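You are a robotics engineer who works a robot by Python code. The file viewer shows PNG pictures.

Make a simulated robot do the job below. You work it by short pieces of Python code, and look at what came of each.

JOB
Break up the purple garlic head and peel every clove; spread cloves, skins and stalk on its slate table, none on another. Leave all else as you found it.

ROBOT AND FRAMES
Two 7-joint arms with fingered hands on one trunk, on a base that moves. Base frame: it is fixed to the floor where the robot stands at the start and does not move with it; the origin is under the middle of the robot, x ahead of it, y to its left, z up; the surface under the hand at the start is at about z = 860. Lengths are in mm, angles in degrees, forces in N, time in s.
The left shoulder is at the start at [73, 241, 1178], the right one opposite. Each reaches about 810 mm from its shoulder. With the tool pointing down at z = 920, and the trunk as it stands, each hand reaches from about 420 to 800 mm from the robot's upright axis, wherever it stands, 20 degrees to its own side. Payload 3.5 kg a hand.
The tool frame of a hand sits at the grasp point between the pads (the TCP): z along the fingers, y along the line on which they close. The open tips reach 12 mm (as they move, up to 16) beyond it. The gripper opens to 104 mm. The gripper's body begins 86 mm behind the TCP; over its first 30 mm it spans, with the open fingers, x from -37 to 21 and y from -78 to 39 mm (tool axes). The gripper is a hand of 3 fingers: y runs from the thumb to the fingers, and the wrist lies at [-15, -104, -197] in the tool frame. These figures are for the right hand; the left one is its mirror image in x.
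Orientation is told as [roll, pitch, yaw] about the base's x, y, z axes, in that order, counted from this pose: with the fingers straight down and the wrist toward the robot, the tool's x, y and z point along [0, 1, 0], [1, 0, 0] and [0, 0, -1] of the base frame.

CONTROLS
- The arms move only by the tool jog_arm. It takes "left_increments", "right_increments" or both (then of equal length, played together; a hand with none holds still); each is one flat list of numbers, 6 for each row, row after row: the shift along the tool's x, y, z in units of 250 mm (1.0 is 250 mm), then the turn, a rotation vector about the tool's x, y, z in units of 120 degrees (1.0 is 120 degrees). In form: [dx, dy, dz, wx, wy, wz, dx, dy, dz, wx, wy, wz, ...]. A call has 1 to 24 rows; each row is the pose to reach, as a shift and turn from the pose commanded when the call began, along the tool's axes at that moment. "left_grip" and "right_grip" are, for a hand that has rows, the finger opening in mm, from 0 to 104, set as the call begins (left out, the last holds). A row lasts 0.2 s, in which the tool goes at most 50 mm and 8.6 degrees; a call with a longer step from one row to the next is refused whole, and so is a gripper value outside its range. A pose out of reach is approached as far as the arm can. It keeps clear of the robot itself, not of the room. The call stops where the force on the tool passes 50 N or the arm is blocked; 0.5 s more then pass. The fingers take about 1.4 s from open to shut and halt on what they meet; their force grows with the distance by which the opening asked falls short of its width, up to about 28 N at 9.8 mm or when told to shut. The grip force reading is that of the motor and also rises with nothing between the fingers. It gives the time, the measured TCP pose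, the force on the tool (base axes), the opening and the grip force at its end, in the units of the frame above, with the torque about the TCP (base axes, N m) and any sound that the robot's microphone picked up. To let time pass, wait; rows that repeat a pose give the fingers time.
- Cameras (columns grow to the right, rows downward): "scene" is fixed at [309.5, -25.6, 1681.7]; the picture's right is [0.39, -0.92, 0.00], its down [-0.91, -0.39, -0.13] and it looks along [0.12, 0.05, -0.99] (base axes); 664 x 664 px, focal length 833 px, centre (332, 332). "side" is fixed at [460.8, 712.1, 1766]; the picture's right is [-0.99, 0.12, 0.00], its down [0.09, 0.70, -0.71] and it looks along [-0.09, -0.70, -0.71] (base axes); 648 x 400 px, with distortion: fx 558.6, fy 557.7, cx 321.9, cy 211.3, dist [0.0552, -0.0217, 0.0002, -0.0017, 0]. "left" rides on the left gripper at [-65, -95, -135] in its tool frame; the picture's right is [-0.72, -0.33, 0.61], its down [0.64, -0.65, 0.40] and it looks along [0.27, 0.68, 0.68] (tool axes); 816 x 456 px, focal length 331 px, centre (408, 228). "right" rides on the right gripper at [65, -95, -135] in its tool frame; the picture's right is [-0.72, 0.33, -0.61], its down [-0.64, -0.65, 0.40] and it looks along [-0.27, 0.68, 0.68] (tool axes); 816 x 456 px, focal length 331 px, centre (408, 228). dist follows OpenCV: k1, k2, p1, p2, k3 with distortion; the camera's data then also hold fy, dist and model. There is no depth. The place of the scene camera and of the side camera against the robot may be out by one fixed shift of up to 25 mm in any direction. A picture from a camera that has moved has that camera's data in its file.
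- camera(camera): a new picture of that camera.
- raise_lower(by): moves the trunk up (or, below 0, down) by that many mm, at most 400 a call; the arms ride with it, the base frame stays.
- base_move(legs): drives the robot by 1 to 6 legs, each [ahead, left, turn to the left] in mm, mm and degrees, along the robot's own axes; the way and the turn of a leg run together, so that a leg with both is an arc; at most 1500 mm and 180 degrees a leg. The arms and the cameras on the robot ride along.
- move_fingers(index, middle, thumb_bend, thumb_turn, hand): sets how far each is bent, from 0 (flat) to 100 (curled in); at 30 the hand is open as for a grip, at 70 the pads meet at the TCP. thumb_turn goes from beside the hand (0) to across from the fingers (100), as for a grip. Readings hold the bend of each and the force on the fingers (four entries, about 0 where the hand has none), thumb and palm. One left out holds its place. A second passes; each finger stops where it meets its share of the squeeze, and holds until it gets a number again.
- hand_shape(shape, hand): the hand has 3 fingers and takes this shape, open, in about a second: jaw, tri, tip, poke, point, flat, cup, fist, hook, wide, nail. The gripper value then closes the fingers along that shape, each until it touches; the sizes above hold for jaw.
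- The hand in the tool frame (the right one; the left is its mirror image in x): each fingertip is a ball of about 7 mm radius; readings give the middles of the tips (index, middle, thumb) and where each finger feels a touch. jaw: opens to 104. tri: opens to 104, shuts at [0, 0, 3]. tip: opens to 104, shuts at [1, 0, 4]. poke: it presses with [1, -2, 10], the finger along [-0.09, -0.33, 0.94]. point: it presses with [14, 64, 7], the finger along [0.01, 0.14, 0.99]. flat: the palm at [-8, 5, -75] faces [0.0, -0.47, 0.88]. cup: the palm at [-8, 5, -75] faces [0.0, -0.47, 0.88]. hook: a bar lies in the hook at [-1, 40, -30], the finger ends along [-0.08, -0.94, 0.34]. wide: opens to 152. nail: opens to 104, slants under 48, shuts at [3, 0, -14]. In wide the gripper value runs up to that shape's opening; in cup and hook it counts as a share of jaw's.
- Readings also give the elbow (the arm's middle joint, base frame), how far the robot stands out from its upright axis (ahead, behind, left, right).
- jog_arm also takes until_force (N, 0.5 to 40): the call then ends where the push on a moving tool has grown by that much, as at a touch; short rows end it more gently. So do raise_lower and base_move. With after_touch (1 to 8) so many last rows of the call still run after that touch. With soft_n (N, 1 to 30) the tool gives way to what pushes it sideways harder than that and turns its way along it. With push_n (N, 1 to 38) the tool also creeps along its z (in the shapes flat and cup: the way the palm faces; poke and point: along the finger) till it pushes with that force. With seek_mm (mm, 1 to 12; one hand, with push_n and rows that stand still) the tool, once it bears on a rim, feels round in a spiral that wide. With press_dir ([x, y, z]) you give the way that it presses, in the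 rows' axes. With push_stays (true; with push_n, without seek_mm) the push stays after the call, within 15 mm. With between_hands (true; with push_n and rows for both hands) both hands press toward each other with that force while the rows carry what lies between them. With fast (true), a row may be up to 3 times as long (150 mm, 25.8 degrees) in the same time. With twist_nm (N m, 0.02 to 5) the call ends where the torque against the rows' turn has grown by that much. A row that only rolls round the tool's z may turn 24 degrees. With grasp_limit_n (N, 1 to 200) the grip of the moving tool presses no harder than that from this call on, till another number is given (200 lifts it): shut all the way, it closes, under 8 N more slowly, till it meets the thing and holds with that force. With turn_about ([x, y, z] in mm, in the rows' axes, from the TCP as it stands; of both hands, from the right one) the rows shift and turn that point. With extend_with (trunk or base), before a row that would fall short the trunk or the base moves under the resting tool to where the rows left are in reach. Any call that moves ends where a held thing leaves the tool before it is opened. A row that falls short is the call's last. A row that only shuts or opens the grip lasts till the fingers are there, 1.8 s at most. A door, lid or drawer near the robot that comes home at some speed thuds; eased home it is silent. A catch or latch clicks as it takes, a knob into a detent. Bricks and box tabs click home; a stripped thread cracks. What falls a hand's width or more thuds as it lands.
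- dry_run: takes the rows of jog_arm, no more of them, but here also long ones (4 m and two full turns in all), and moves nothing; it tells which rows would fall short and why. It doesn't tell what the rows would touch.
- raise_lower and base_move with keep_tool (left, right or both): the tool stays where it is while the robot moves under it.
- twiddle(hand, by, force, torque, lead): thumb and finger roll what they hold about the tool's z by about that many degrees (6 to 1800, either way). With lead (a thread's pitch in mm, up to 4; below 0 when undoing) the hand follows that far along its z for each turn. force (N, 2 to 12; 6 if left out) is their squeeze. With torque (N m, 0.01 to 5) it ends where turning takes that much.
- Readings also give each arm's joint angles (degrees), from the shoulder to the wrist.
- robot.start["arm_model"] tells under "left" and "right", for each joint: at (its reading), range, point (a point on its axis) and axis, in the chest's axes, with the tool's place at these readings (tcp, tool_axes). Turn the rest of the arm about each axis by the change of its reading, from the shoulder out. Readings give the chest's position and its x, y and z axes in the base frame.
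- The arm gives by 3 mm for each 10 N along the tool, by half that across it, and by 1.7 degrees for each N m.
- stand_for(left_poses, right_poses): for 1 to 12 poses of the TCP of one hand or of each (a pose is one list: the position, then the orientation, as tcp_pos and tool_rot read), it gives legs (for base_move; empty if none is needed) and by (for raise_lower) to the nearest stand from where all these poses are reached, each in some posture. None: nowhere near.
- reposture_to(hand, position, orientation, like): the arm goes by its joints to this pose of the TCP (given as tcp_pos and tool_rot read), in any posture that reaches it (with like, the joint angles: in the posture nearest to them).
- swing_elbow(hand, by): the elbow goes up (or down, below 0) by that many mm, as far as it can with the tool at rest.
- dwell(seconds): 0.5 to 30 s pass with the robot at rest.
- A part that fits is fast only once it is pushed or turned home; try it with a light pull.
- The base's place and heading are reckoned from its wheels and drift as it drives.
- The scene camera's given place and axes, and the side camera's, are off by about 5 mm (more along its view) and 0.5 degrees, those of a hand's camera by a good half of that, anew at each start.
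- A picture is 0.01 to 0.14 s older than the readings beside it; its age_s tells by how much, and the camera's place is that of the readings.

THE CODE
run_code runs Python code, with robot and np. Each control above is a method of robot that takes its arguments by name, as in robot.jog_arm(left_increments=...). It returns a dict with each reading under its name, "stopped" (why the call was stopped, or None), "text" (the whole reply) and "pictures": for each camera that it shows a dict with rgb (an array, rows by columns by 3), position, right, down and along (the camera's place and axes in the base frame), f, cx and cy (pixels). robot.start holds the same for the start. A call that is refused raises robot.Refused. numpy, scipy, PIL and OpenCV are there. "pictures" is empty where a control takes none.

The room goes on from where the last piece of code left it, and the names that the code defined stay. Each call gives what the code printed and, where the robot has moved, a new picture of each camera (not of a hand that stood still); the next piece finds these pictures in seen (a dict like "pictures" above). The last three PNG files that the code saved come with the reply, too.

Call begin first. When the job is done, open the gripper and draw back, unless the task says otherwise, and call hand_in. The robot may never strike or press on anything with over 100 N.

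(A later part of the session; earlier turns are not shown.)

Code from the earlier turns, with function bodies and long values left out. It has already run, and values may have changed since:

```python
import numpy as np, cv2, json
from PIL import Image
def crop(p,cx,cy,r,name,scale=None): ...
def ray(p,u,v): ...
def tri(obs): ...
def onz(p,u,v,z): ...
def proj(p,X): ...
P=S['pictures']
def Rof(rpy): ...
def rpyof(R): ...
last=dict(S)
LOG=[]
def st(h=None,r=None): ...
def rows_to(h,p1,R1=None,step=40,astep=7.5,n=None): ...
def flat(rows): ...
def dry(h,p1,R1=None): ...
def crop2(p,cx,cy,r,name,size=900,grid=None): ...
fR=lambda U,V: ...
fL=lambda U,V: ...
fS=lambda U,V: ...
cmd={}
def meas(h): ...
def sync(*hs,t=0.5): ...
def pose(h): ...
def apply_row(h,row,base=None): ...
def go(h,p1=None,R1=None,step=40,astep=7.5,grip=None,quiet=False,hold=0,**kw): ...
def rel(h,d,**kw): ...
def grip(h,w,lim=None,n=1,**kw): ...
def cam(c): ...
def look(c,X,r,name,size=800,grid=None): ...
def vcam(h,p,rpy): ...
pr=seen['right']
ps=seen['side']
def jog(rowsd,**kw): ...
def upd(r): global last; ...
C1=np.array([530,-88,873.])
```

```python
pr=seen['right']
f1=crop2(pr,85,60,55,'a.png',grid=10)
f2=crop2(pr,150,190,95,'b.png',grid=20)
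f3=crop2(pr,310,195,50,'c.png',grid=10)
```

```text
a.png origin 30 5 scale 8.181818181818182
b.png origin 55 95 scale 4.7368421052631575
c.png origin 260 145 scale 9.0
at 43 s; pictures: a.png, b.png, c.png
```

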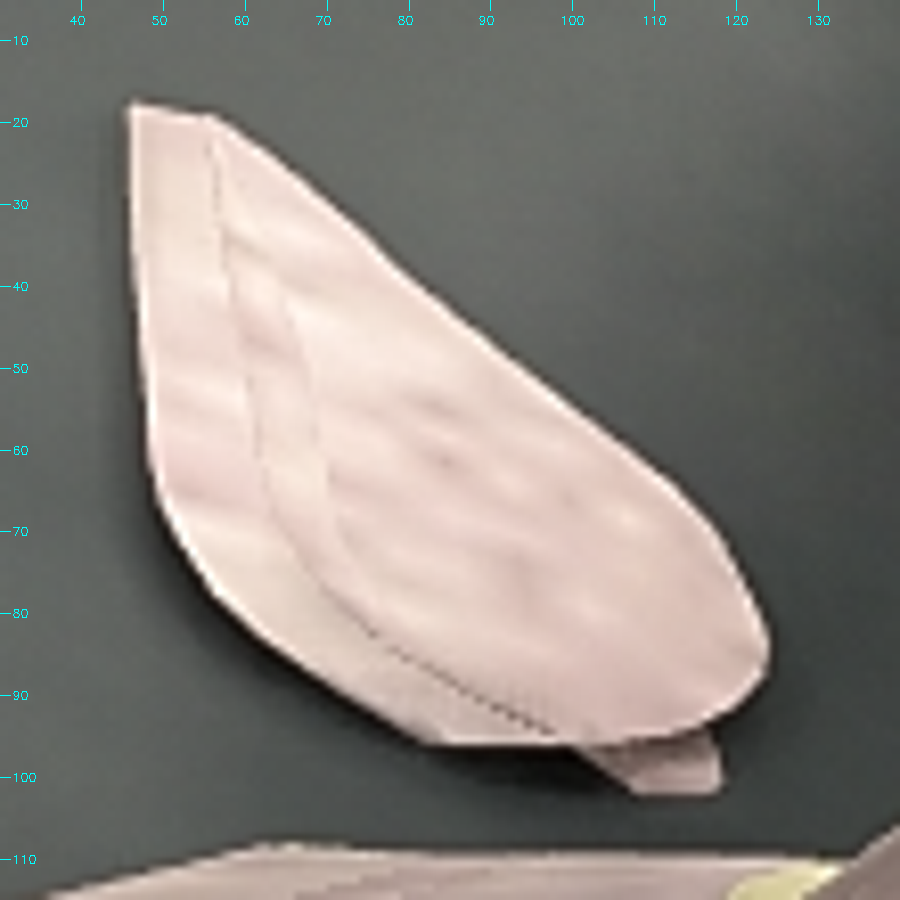

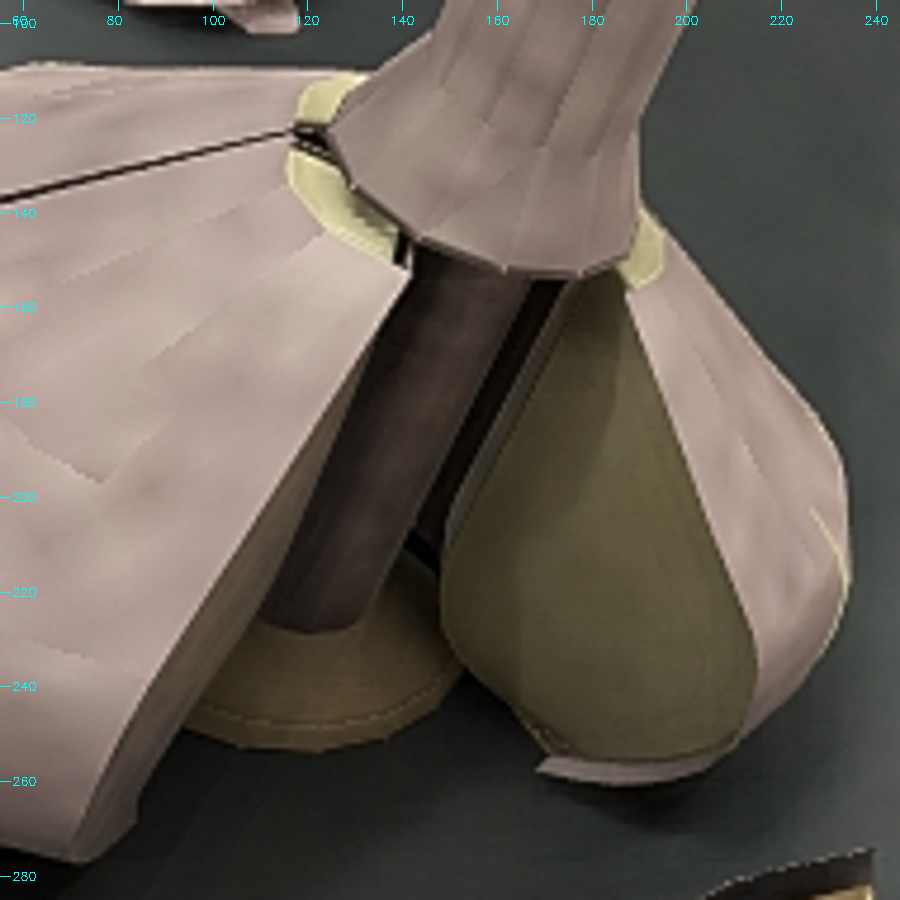

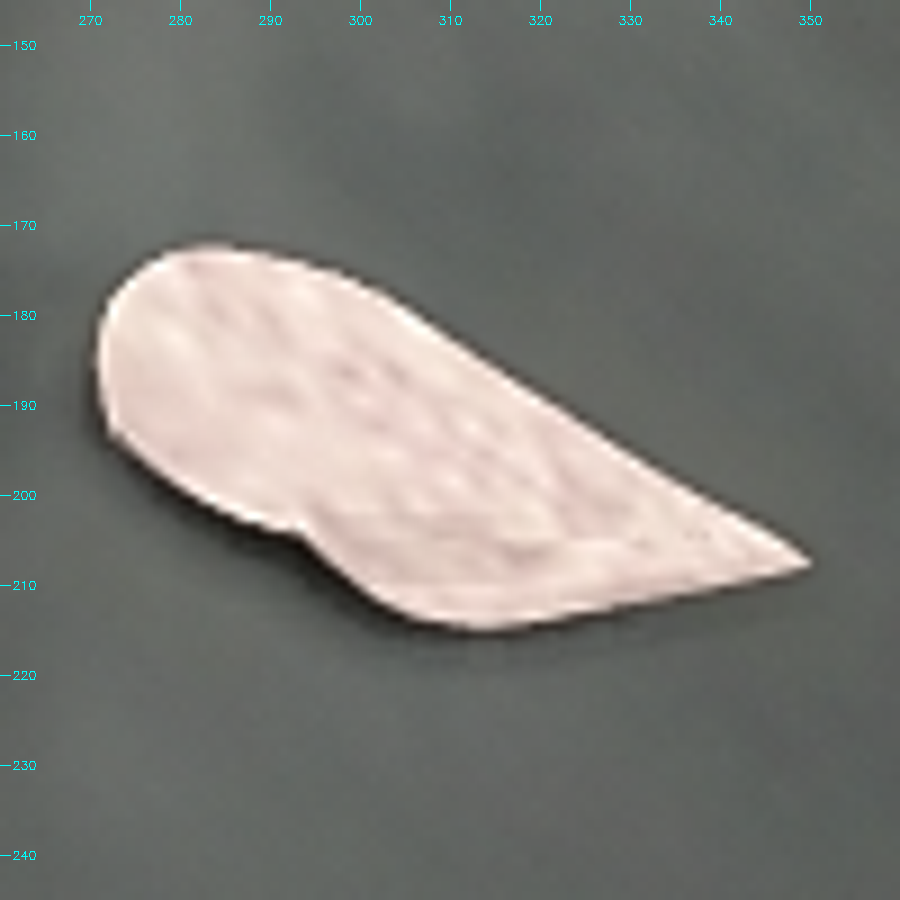

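```python
go('right',[600,-60,950],[0,-10,60])
go('right',[560,-190,960],[0,0,25])
K1=np.array([417,20,865.]);K2=np.array([543,37,865.])
def findview(h,X,yaw,pitch,z,dist_px=None):
    best=None
    for dx in np.arange(-150,151,5):
        for dy in np.arange(-150,151,5):
            p=np.array([X[0]+dx,X[1]+dy,z]);c=vcam(h,p,[0,pitch,yaw]);d=X-c['position']
            if d@c['along']<30: continue
            u,v=proj(c,X)
            if h=='left': u=816-u
            if 110<u<270 and 110<v<350:
                s=d@c['along']
                if best is None or s<best[0]: best=(s,p,(u,v),c['position'])
    return best
for X,yaw,pitch,z in [(K2,-30,-15,890),(K2,-70,-15,890),(K1,-40,0,890),(K1,-80,-15,890)]:
    b=findview('left',X,yaw,pitch,z); print(b); dry('left',b[1],[0,pitch,yaw])
```

```text
R t 43.8 pos [599.2, -59.6, 951.1] rot [0.1, -10.1, 60.0] F [0.4, -0.8, -0.8] T [-0.02, 0.02, -0.03] open 28.1 gf 0.0 ff [0.0, 0.0, 0.0, 0.1, 0.1, 0.0] stop None
R t 45.4 pos [558.3, -189.1, 963.2] rot [0.1, -0.1, 24.9] F [-0.8, -0.5, 0.4] T [0.01, 0.01, -0.03] open 28.1 gf 0.0 ff [0.0, 0.0, 0.1, 0.1, 0.0, 0.0] stop None
(np.float64(101.54227093263235), array([648.,  67., 890.]), (np.float64(115.40572163482159), np.float64(349.553376036606)), array([505.77152896,  74.06011105, 995.81217726]))
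left [648.  67. 890.] every row is in reach
left fingertips at the last pose, as now bent (base frame): [[666.0, 51.0, 893.0], [674.0, 66.0, 893.0], [631.0, 78.0, 882.0]]
(np.float64(104.50455061883528), array([643.,  -3., 890.]), (np.float64(121.68881245574494), np.float64(335.5664427556626)), array([538.58482201,  93.83105777, 995.81217726]))
left [643.  -3. 890.] every row is in reach
left fingertips at the last pose, as now bent (base frame): [[646.0, -26.0, 893.0], [662.0, -20.0, 893.0], [637.0, 17.0, 882.0]]
(np.float64(118.0130372711811), array([527.,  35., 890.]), (np.float64(118.47297076856398), np.float64(339.4525404397892)), array([ 412.44458327,   46.27193412, 1025.        ]))
left [527.  35. 890.] every row is in reach
left fingertips at the last pose, as now bent (base frame): [[541.0, 16.0, 886.0], [552.0, 30.0, 887.0], [511.0, 50.0, 887.0]]
(np.float64(102.62695441252416), array([507., -40., 890.]), (np.float64(119.74862455513335), np.float64(346.76401439817676)), array([420.98565991,  73.4914818 , 995.81217726]))
left [507. -40. 890.] every row is in reach
left fingertips at the last pose, as now bent (base frame): [[506.0, -63.0, 892.0], [523.0, -60.0, 892.0], [505.0, -19.0, 881.0]]
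at 45 s; pictures: scene, right, side
```

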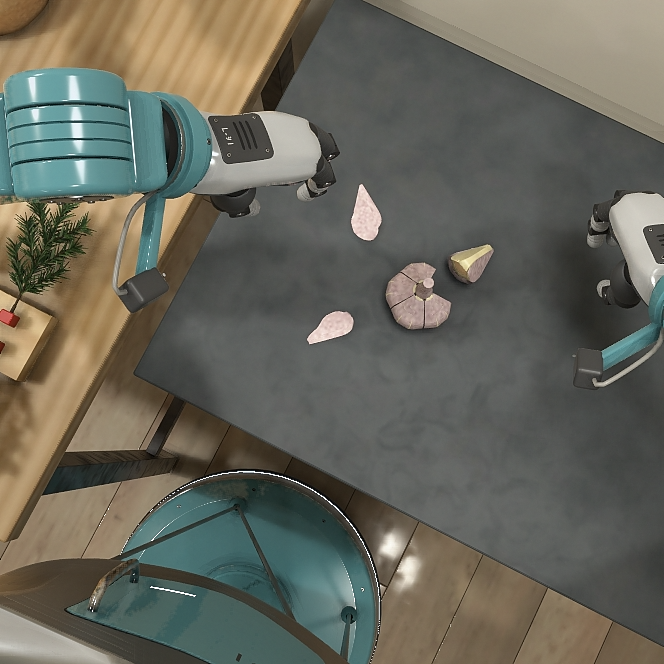

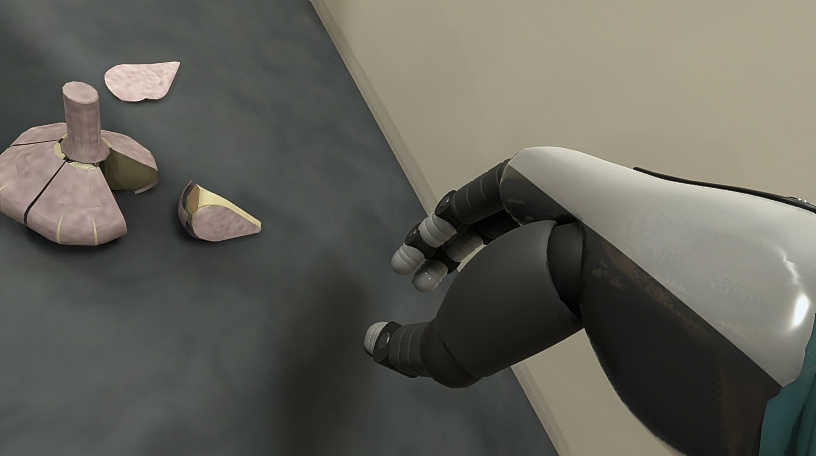

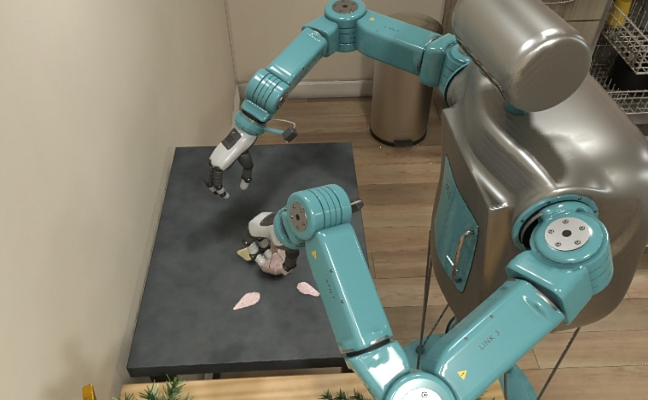

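```python
print('wood corner',tri([(P['left'],452,150),(P['right'],199,8)]), tri([(P['left'],452,150),(P['side'],122,384)]))
print('tree tip',tri([(P['left'],510,368),(P['scene'],80,205)]))
im=Image.fromarray(P['left']['rgb']).resize((1632,912),Image.BICUBIC); im.save('a.png')
im=Image.fromarray(pr['rgb']).resize((1632,912),Image.BICUBIC); im.save('b.png')
```

```text
wood corner (array([777.7, 187. , 839.1]), [6.2, 6.2]) (array([746.5, 189.8, 868.6]), [5.0, 5.0])
tree tip (array([416.8, 265.2, 943.5]), [6.1, 6.1])
at 45 s; pictures: a.png, b.png
```

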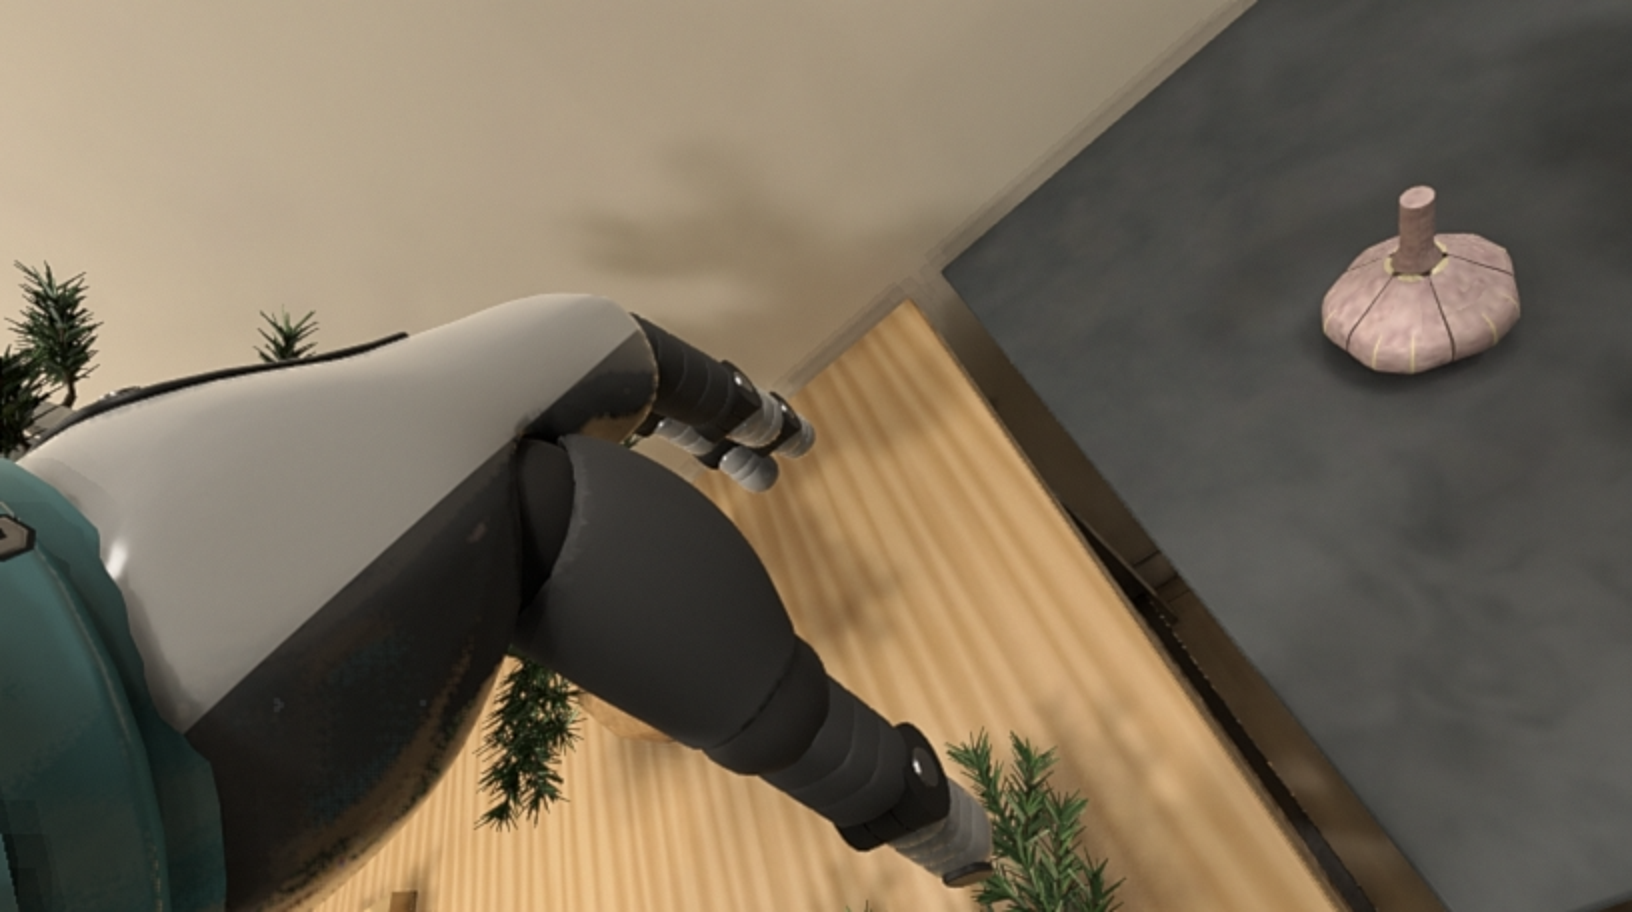

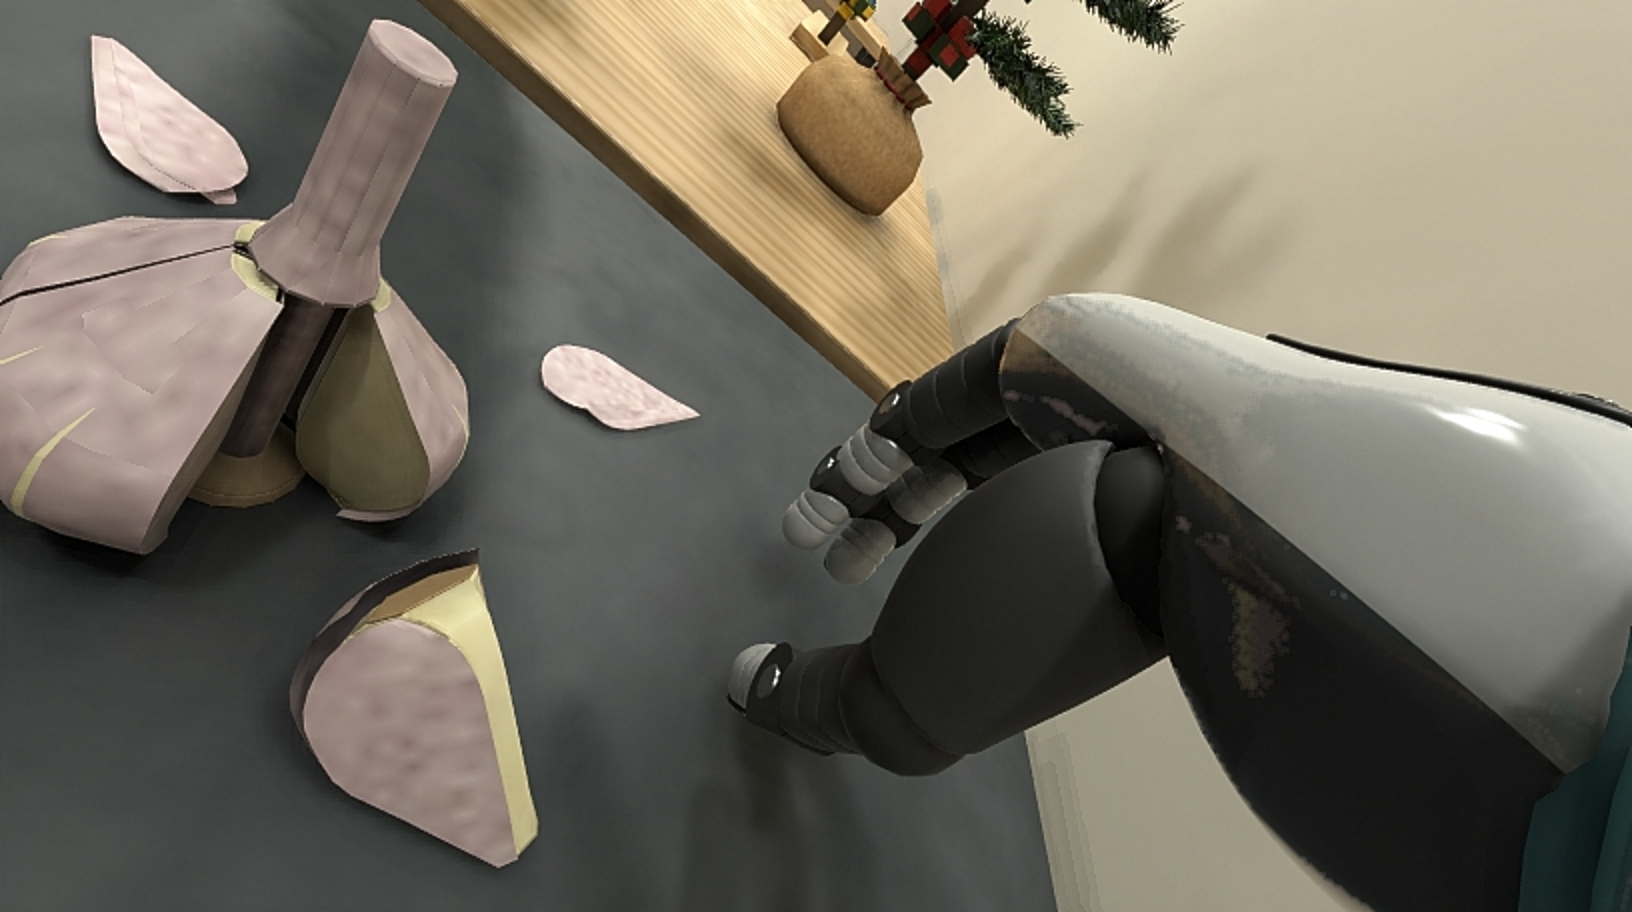

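```python
go('right',[500,-150,1040],[0,-30,70])
sync('right'); p1=cam('right')
go('right',[470,-60,1000],[0,-40,85])
sync('right'); p2=cam('right')
Image.fromarray(p1['rgb']).resize((1632,912),Image.BICUBIC).save('a.png')
Image.fromarray(p2['rgb']).resize((1632,912),Image.BICUBIC).save('b.png')
print(last['left_elbow'])
```

```text
R t 47.6 pos [499.6, -150.6, 1044.1] rot [-0.1, -30.0, 70.3] F [-0.5, -0.2, -1.0] T [-0.01, -0.01, -0.05] open 28.1 gf 0.2 ff [0.0, 0.0, 0.0, 0.0, 0.1, 0.0] stop None
R t 49.1 pos [472.4, -57.7, 999.7] rot [-0.3, -40.3, 85.1] F [-0.4, 0.1, -0.5] T [0.02, -0.01, 0.0] open 28.1 gf 0.1 ff [0.0, 0.0, 0.1, 0.0, 0.1, 0.0] stop None
[321.6, 387.2, 1079.9]
at 50 s; pictures: scene, right, side, a.png, b.png
```

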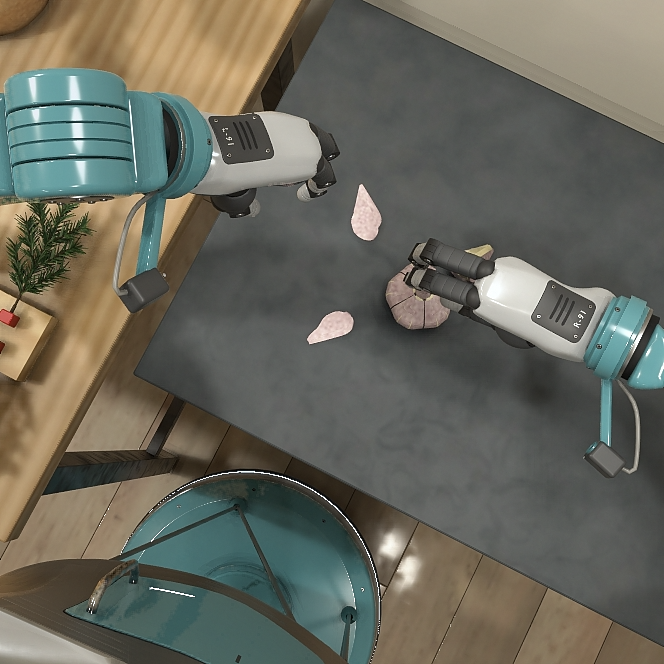

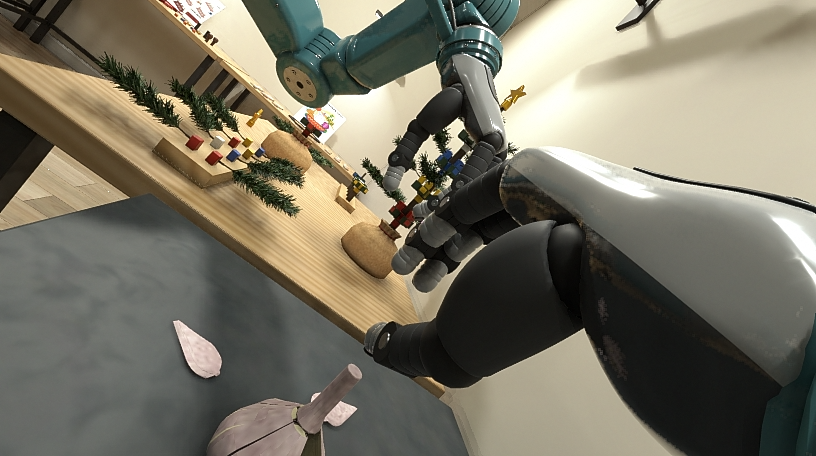

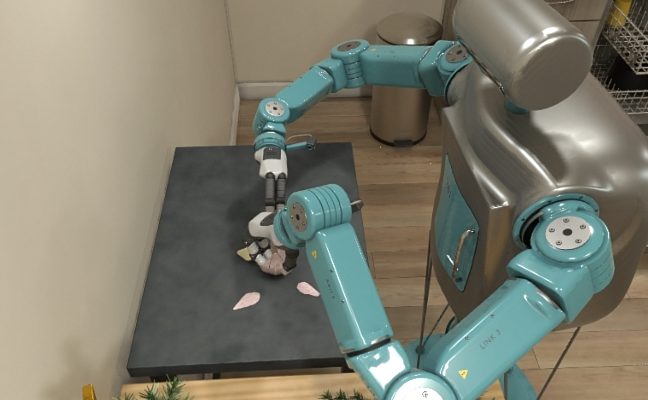

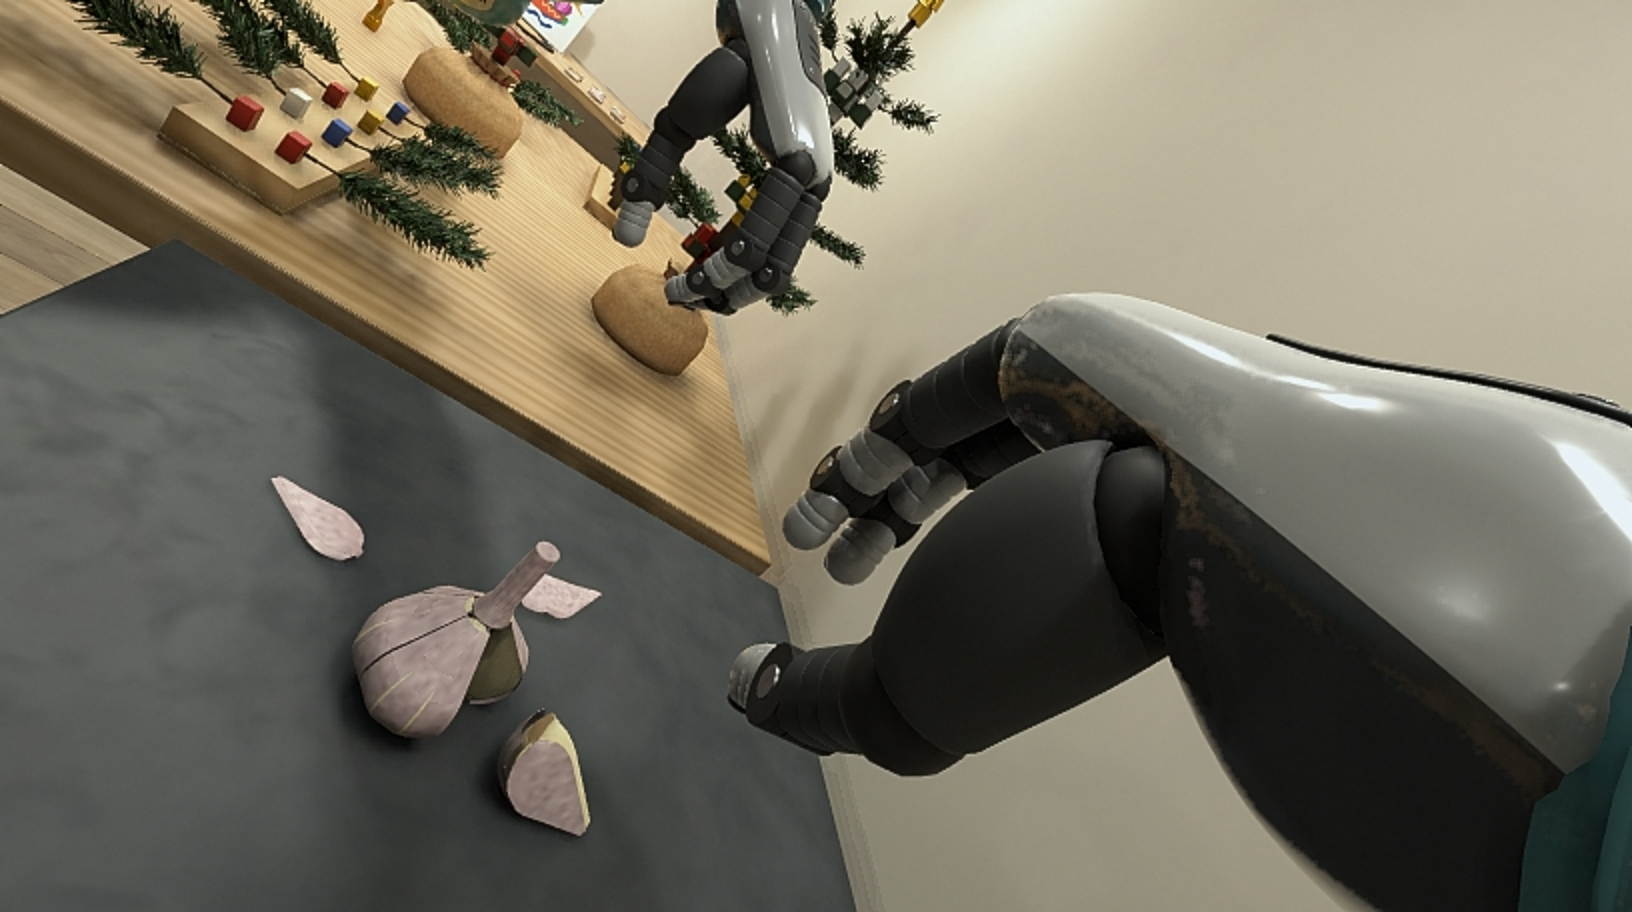

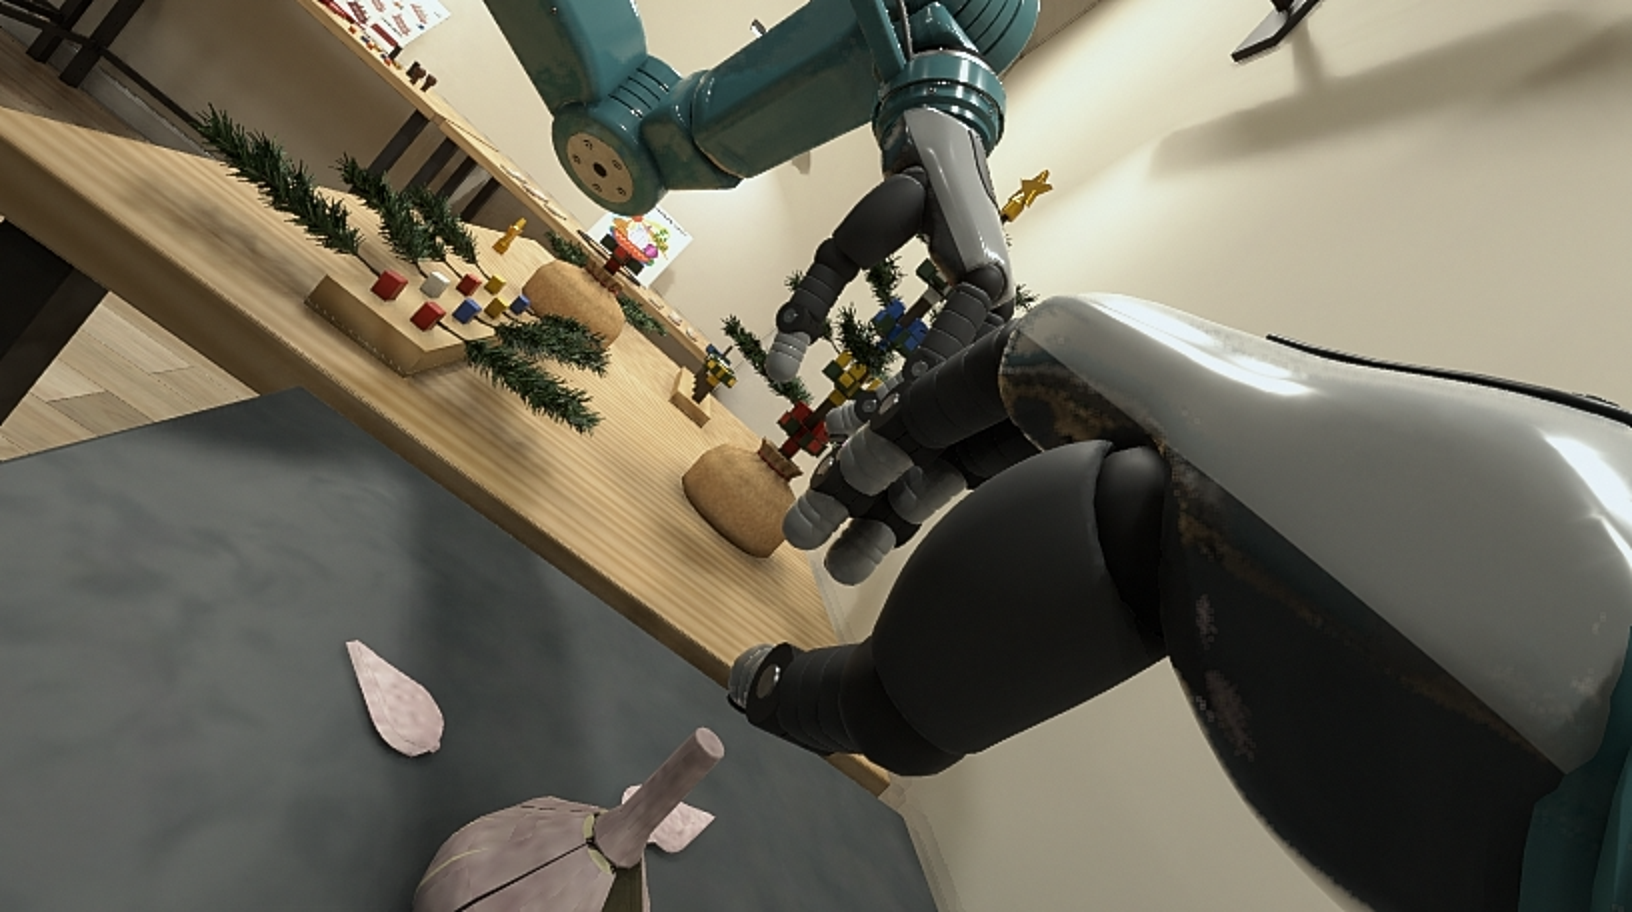

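```python
print('branch tip',tri([(p1,488/2,262/2),(p2,595/2,427/2)]))
print('red cube',tri([(p1,293/2,148/2),(p2,428/2,317/2),(P['scene'],9,318)]))
print('sack',tri([(p1,650/2,320/2),(p2,745/2,500/2)]))
print('star',tri([(p1,925/2,8/2),(p2,1015/2,208/2)]))
go('right',[500,-170,1000],[0,-10,45])
r=upd(robot.raise_lower(by=60)); sync(); st(); print(last['left_elbow'],last['right_elbow'],last['chest position'])
for p,o in [([480,-60,870],[0,0,-60]),([560,-100,870],[0,0,-45]),([480,-150,870],[0,0,-60]),([600,50,870],[0,0,0]),([450,50,870],[0,0,-90])]:
    dry('left',p,o)
```

```text
branch tip (array([440.8, 326.6, 896.9]), [0.9, 0.9])
red cube (array([303. , 307.5, 891.5]), [0.8, 2.9, 2.7])
sack (array([613.8, 446. , 903.2]), [3.9, 3.9])
star (array([ 640.8,  527.2, 1343.6]), [3.3, 3.3])
R t 51.5 pos [498.3, -171.2, 997.7] rot [0.1, -9.8, 45.1] F [0.4, 0.1, 0.4] T [0.04, 0.03, 0.01] open 28.1 gf 0.1 ff [0.0, 0.1, 0.0, 0.0, 0.0, 0.0] stop None
L t 53.4 pos [481.4, 90.9, 1100.2] rot [0.3, -0.5, -44.8] F [-0.2, 0.4, 0.3] T [0.05, 0.02, 0.02] open 29.6 gf 0.0 ff [0.0, 0.0, 0.0, 0.0, 0.1, 0.0] stop None
R t 53.4 pos [497.9, -171.3, 1058.2] rot [-0.1, -9.8, 45.2] F [1.1, -0.1, -0.1] T [-0.02, 0.0, -0.03] open 28.1 gf 0.0 ff [0.0, 0.1, 0.0, 0.0, 0.0, 0.1] stop None
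[304.2, 379.2, 1137.7] [229.1, -485.2, 1181.2] [35.8, -0.2, 1241.7]
left [480, -60, 870] every row is in reach
left fingertips at the last pose, as now bent (base frame): [[483.0, -82.0, 866.0], [498.0, -74.0, 866.0], [466.0, -40.0, 867.0]]
left [560, -100, 870] every row is in reach
left fingertips at the last pose, as now bent (base frame): [[569.0, -120.0, 865.0], [581.0, -108.0, 865.0], [541.0, -84.0, 866.0]]
left [480, -150, 870] every row is in reach
left fingertips at the last pose, as now bent (base frame): [[483.0, -172.0, 865.0], [498.0, -164.0, 865.0], [466.0, -130.0, 866.0]]
left [600, 50, 870] every row is in reach
left fingertips at the last pose, as now bent (base frame): [[620.0, 43.0, 865.0], [620.0, 60.0, 865.0], [575.0, 50.0, 866.0]]
left [450, 50, 870] every row is in reach
left fingertips at the last pose, as now bent (base frame): [[442.0, 28.0, 866.0], [459.0, 28.0, 866.0], [448.0, 73.0, 867.0]]
at 53 s; pictures: scene, right, left, side
```

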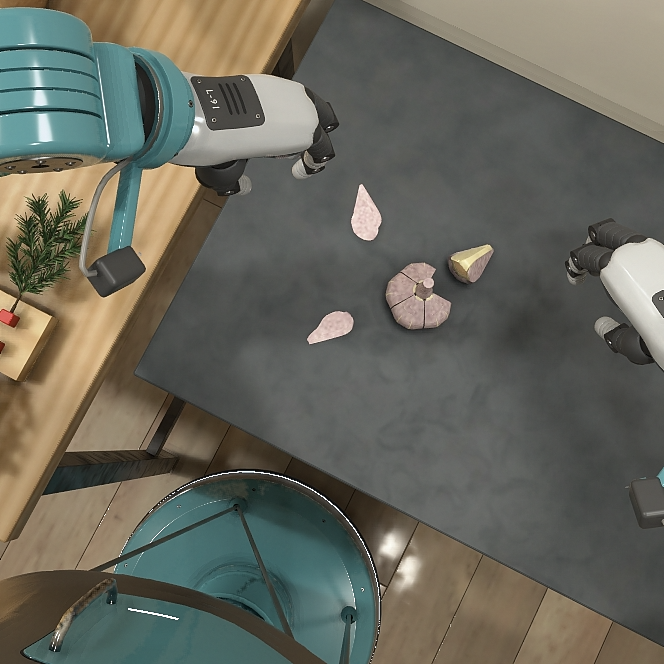

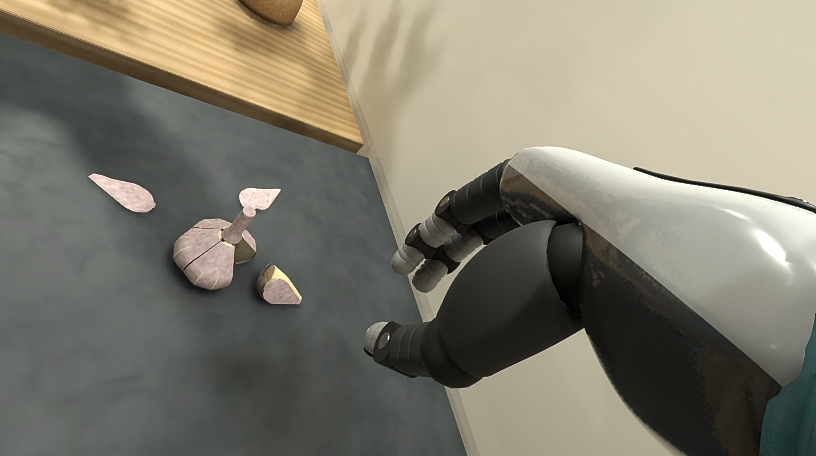

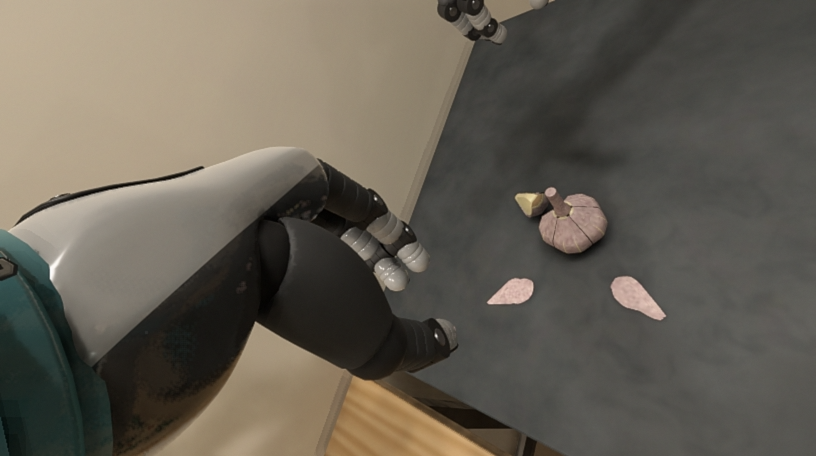

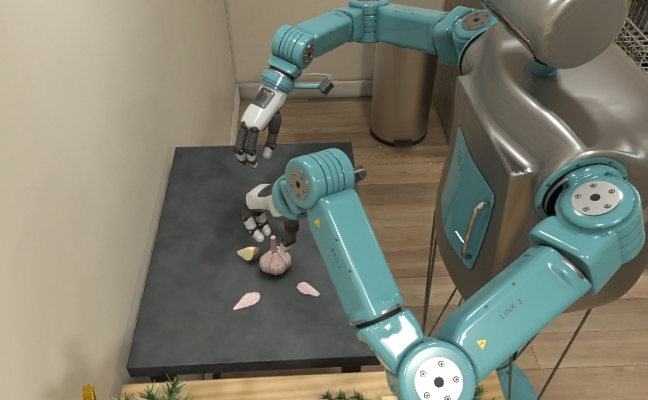

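```python
go('left',[560,80,960],[0,-10,-35])
go('left',[630,70,900],[0,-25,-30]); sync('left')
print(last['left_elbow'])
fa=look('left',K2,90,'a.png',grid=20)
go('left',[590,70,930],[0,-25,-35])
go('left',[530,60,905],[0,-25,-35]); sync('left')
fb=look('left',K1,90,'b.png',grid=20)
fc=look('left',K2,70,'c.png',grid=20)
print(last['left_elbow'])
```

```text
L t 54.8 pos [556.6, 80.1, 960.3] rot [-0.1, -9.6, -35.3] F [0.6, -0.1, -0.1] T [-0.02, 0.02, 0.0] open 29.6 gf 0.0 ff [0.0, 0.0, 0.0, 0.0, 0.0, 0.0] stop None
L t 55.9 pos [628.6, 69.0, 899.8] rot [-0.2, -24.5, -30.3] F [-0.5, 0.0, 1.1] T [0.0, 0.02, 0.0] open 29.6 gf 0.1 ff [0.0, 0.0, 0.0, 0.0, 0.1, 0.1] stop None
[253.9, 328.6, 1030.3]
a.png origin 550 235 scale 4.444444444444445
L t 57.3 pos [590.1, 70.8, 928.6] rot [0.2, -24.8, -34.9] F [0.1, 0.1, -0.6] T [-0.02, 0.01, 0.01] open 29.6 gf 0.0 ff [0.0, 0.0, 0.0, 0.0, 0.0, 0.0] stop None
L t 58.2 pos [528.0, 58.5, 905.3] rot [0.1, -24.9, -34.8] F [-0.4, 0.1, 0.4] T [0.0, 0.0, 0.02] open 29.6 gf 0.0 ff [0.0, 0.0, 0.1, 0.1, 0.0, 0.0] stop None
b.png origin 660 225 scale 4.444444444444445
c.png origin 399 225 scale 5.714285714285714
[196.5, 368.3, 1005.8]
at 59 s; pictures: scene, left, side, a.png, b.png, c.png
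```

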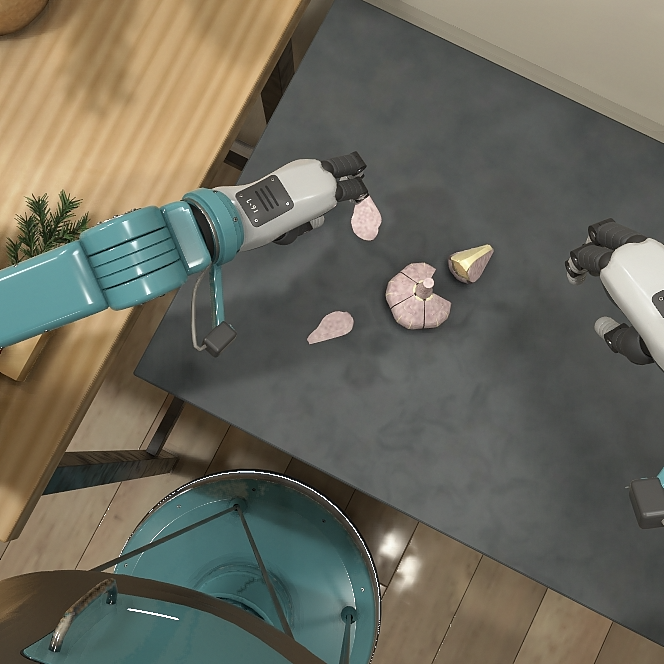

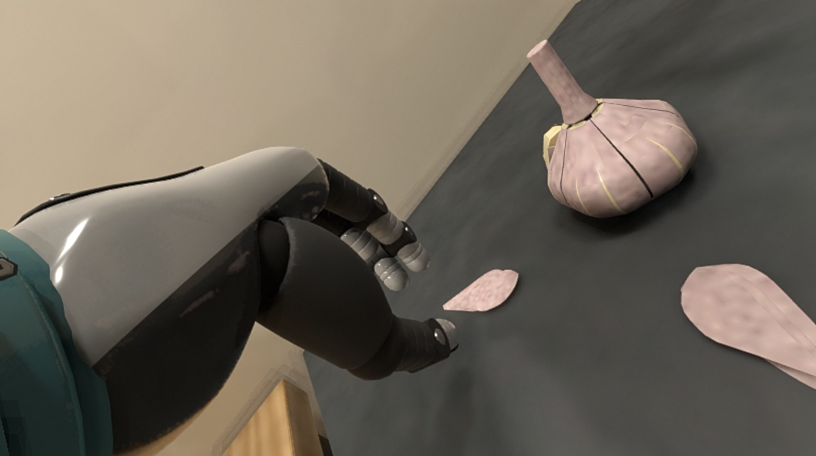

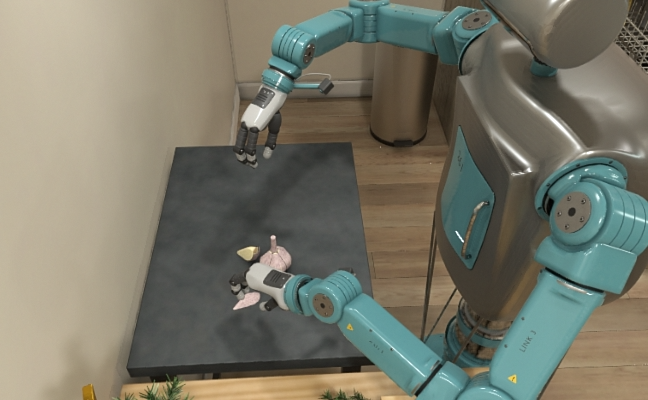

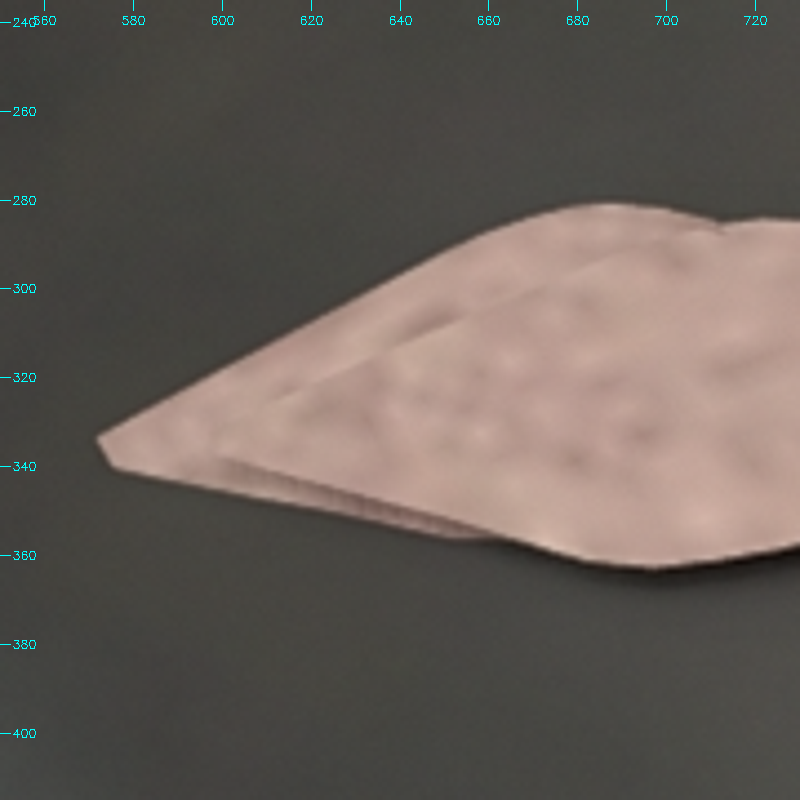

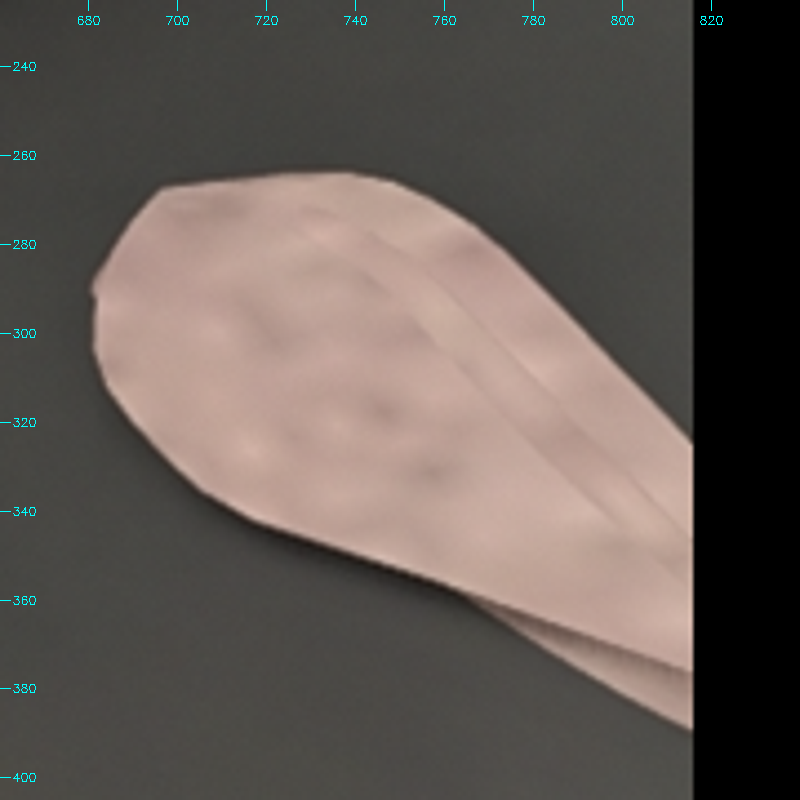

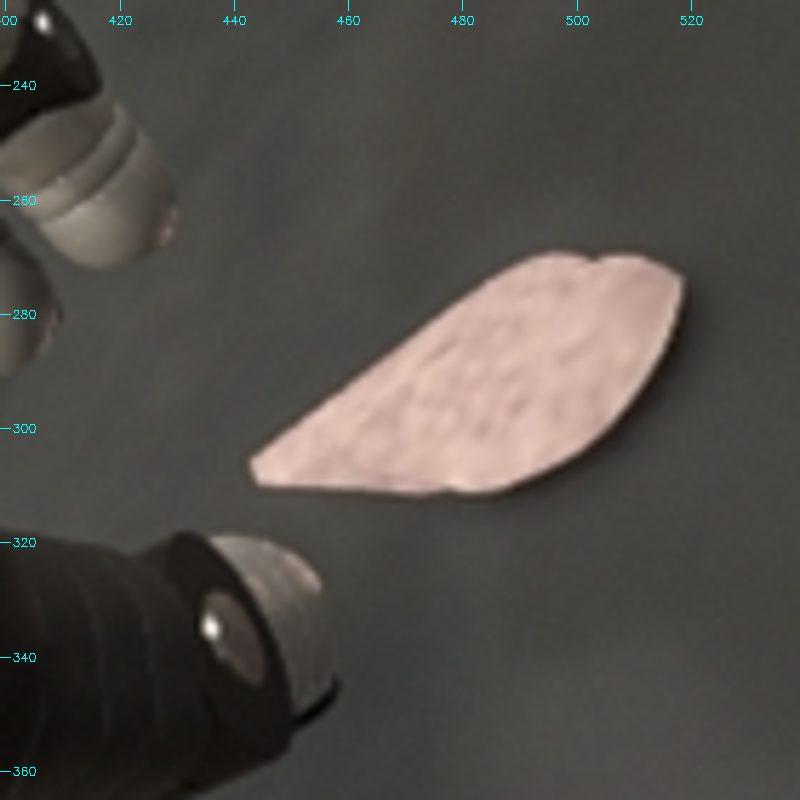

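```python
go('left',[520,40,1000],[0,0,-50])
r=upd(robot.hand_shape(shape='tri',hand='left'))
grip('left',8,n=2); grip('left',0,lim=10,n=2); grip('left',36,n=2)
sync()
pl=cam('left'); pr=cam('right'); ps=cam('scene')
Hc=np.array([484,-55,905.])
u,v=proj(pl,Hc); fL=crop2(pl,u,v,80,'a.png',grid=20)
u,v=proj(pr,Hc); fR=crop2(pr,u,v,60,'b.png',grid=20)
fS=crop2(ps,430,285,70,'c.png',grid=20)
```

```text
L t 60.0 pos [520.2, 42.5, 999.5] rot [0.2, -0.3, -49.9] F [0.5, -0.8, -0.1] T [-0.01, 0.01, 0.01] open 29.6 gf 0.0 ff [0.0, 0.0, 0.0, 0.0, 0.1, 0.0] stop None
L t 63.5 pos [520.6, 42.3, 999.3] rot [0.1, -0.4, -49.7] F [0.1, 0.6, -0.2] T [-0.02, 0.01, 0.01] open 7.2 gf 0.1 ff [0.0, 0.0, 0.1, 0.0, 0.1, 0.0] stop None
   tips [[-8.4, 10.1, 3.9], [8.9, 9.7, 3.4], [0.4, -9.0, 2.7]] touch None
L t 64.6 pos [520.6, 42.2, 999.3] rot [0.1, -0.4, -49.7] F [0.7, 0.3, 0.3] T [0.0, -0.01, -0.01] open 0.0 gf 9.9 ff [0.0, 0.0, 0.0, 0.0, 0.0, 0.0] stop None
   tips [[-7.8, 2.9, 4.1], [8.5, 2.5, 3.3], [-0.2, -3.8, 2.2]] touch None
L t 66.0 pos [520.6, 42.2, 999.3] rot [0.1, -0.4, -49.7] F [-0.1, 0.4, -0.2] T [0.01, 0.02, 0.0] open 36.2 gf 0.1 ff [0.0, 0.0, 0.0, 0.0, 0.0, 0.0] stop None
   tips [[-9.3, 25.5, 4.7], [9.8, 24.7, 3.7], [0.6, -26.0, 2.9]] touch None
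a.png origin 475 123 scale 5.625
b.png origin 172 181 scale 7.5
c.png origin 360 215 scale 6.428571428571429
at 67 s; pictures: scene, left, side, a.png, b.png, c.png
```

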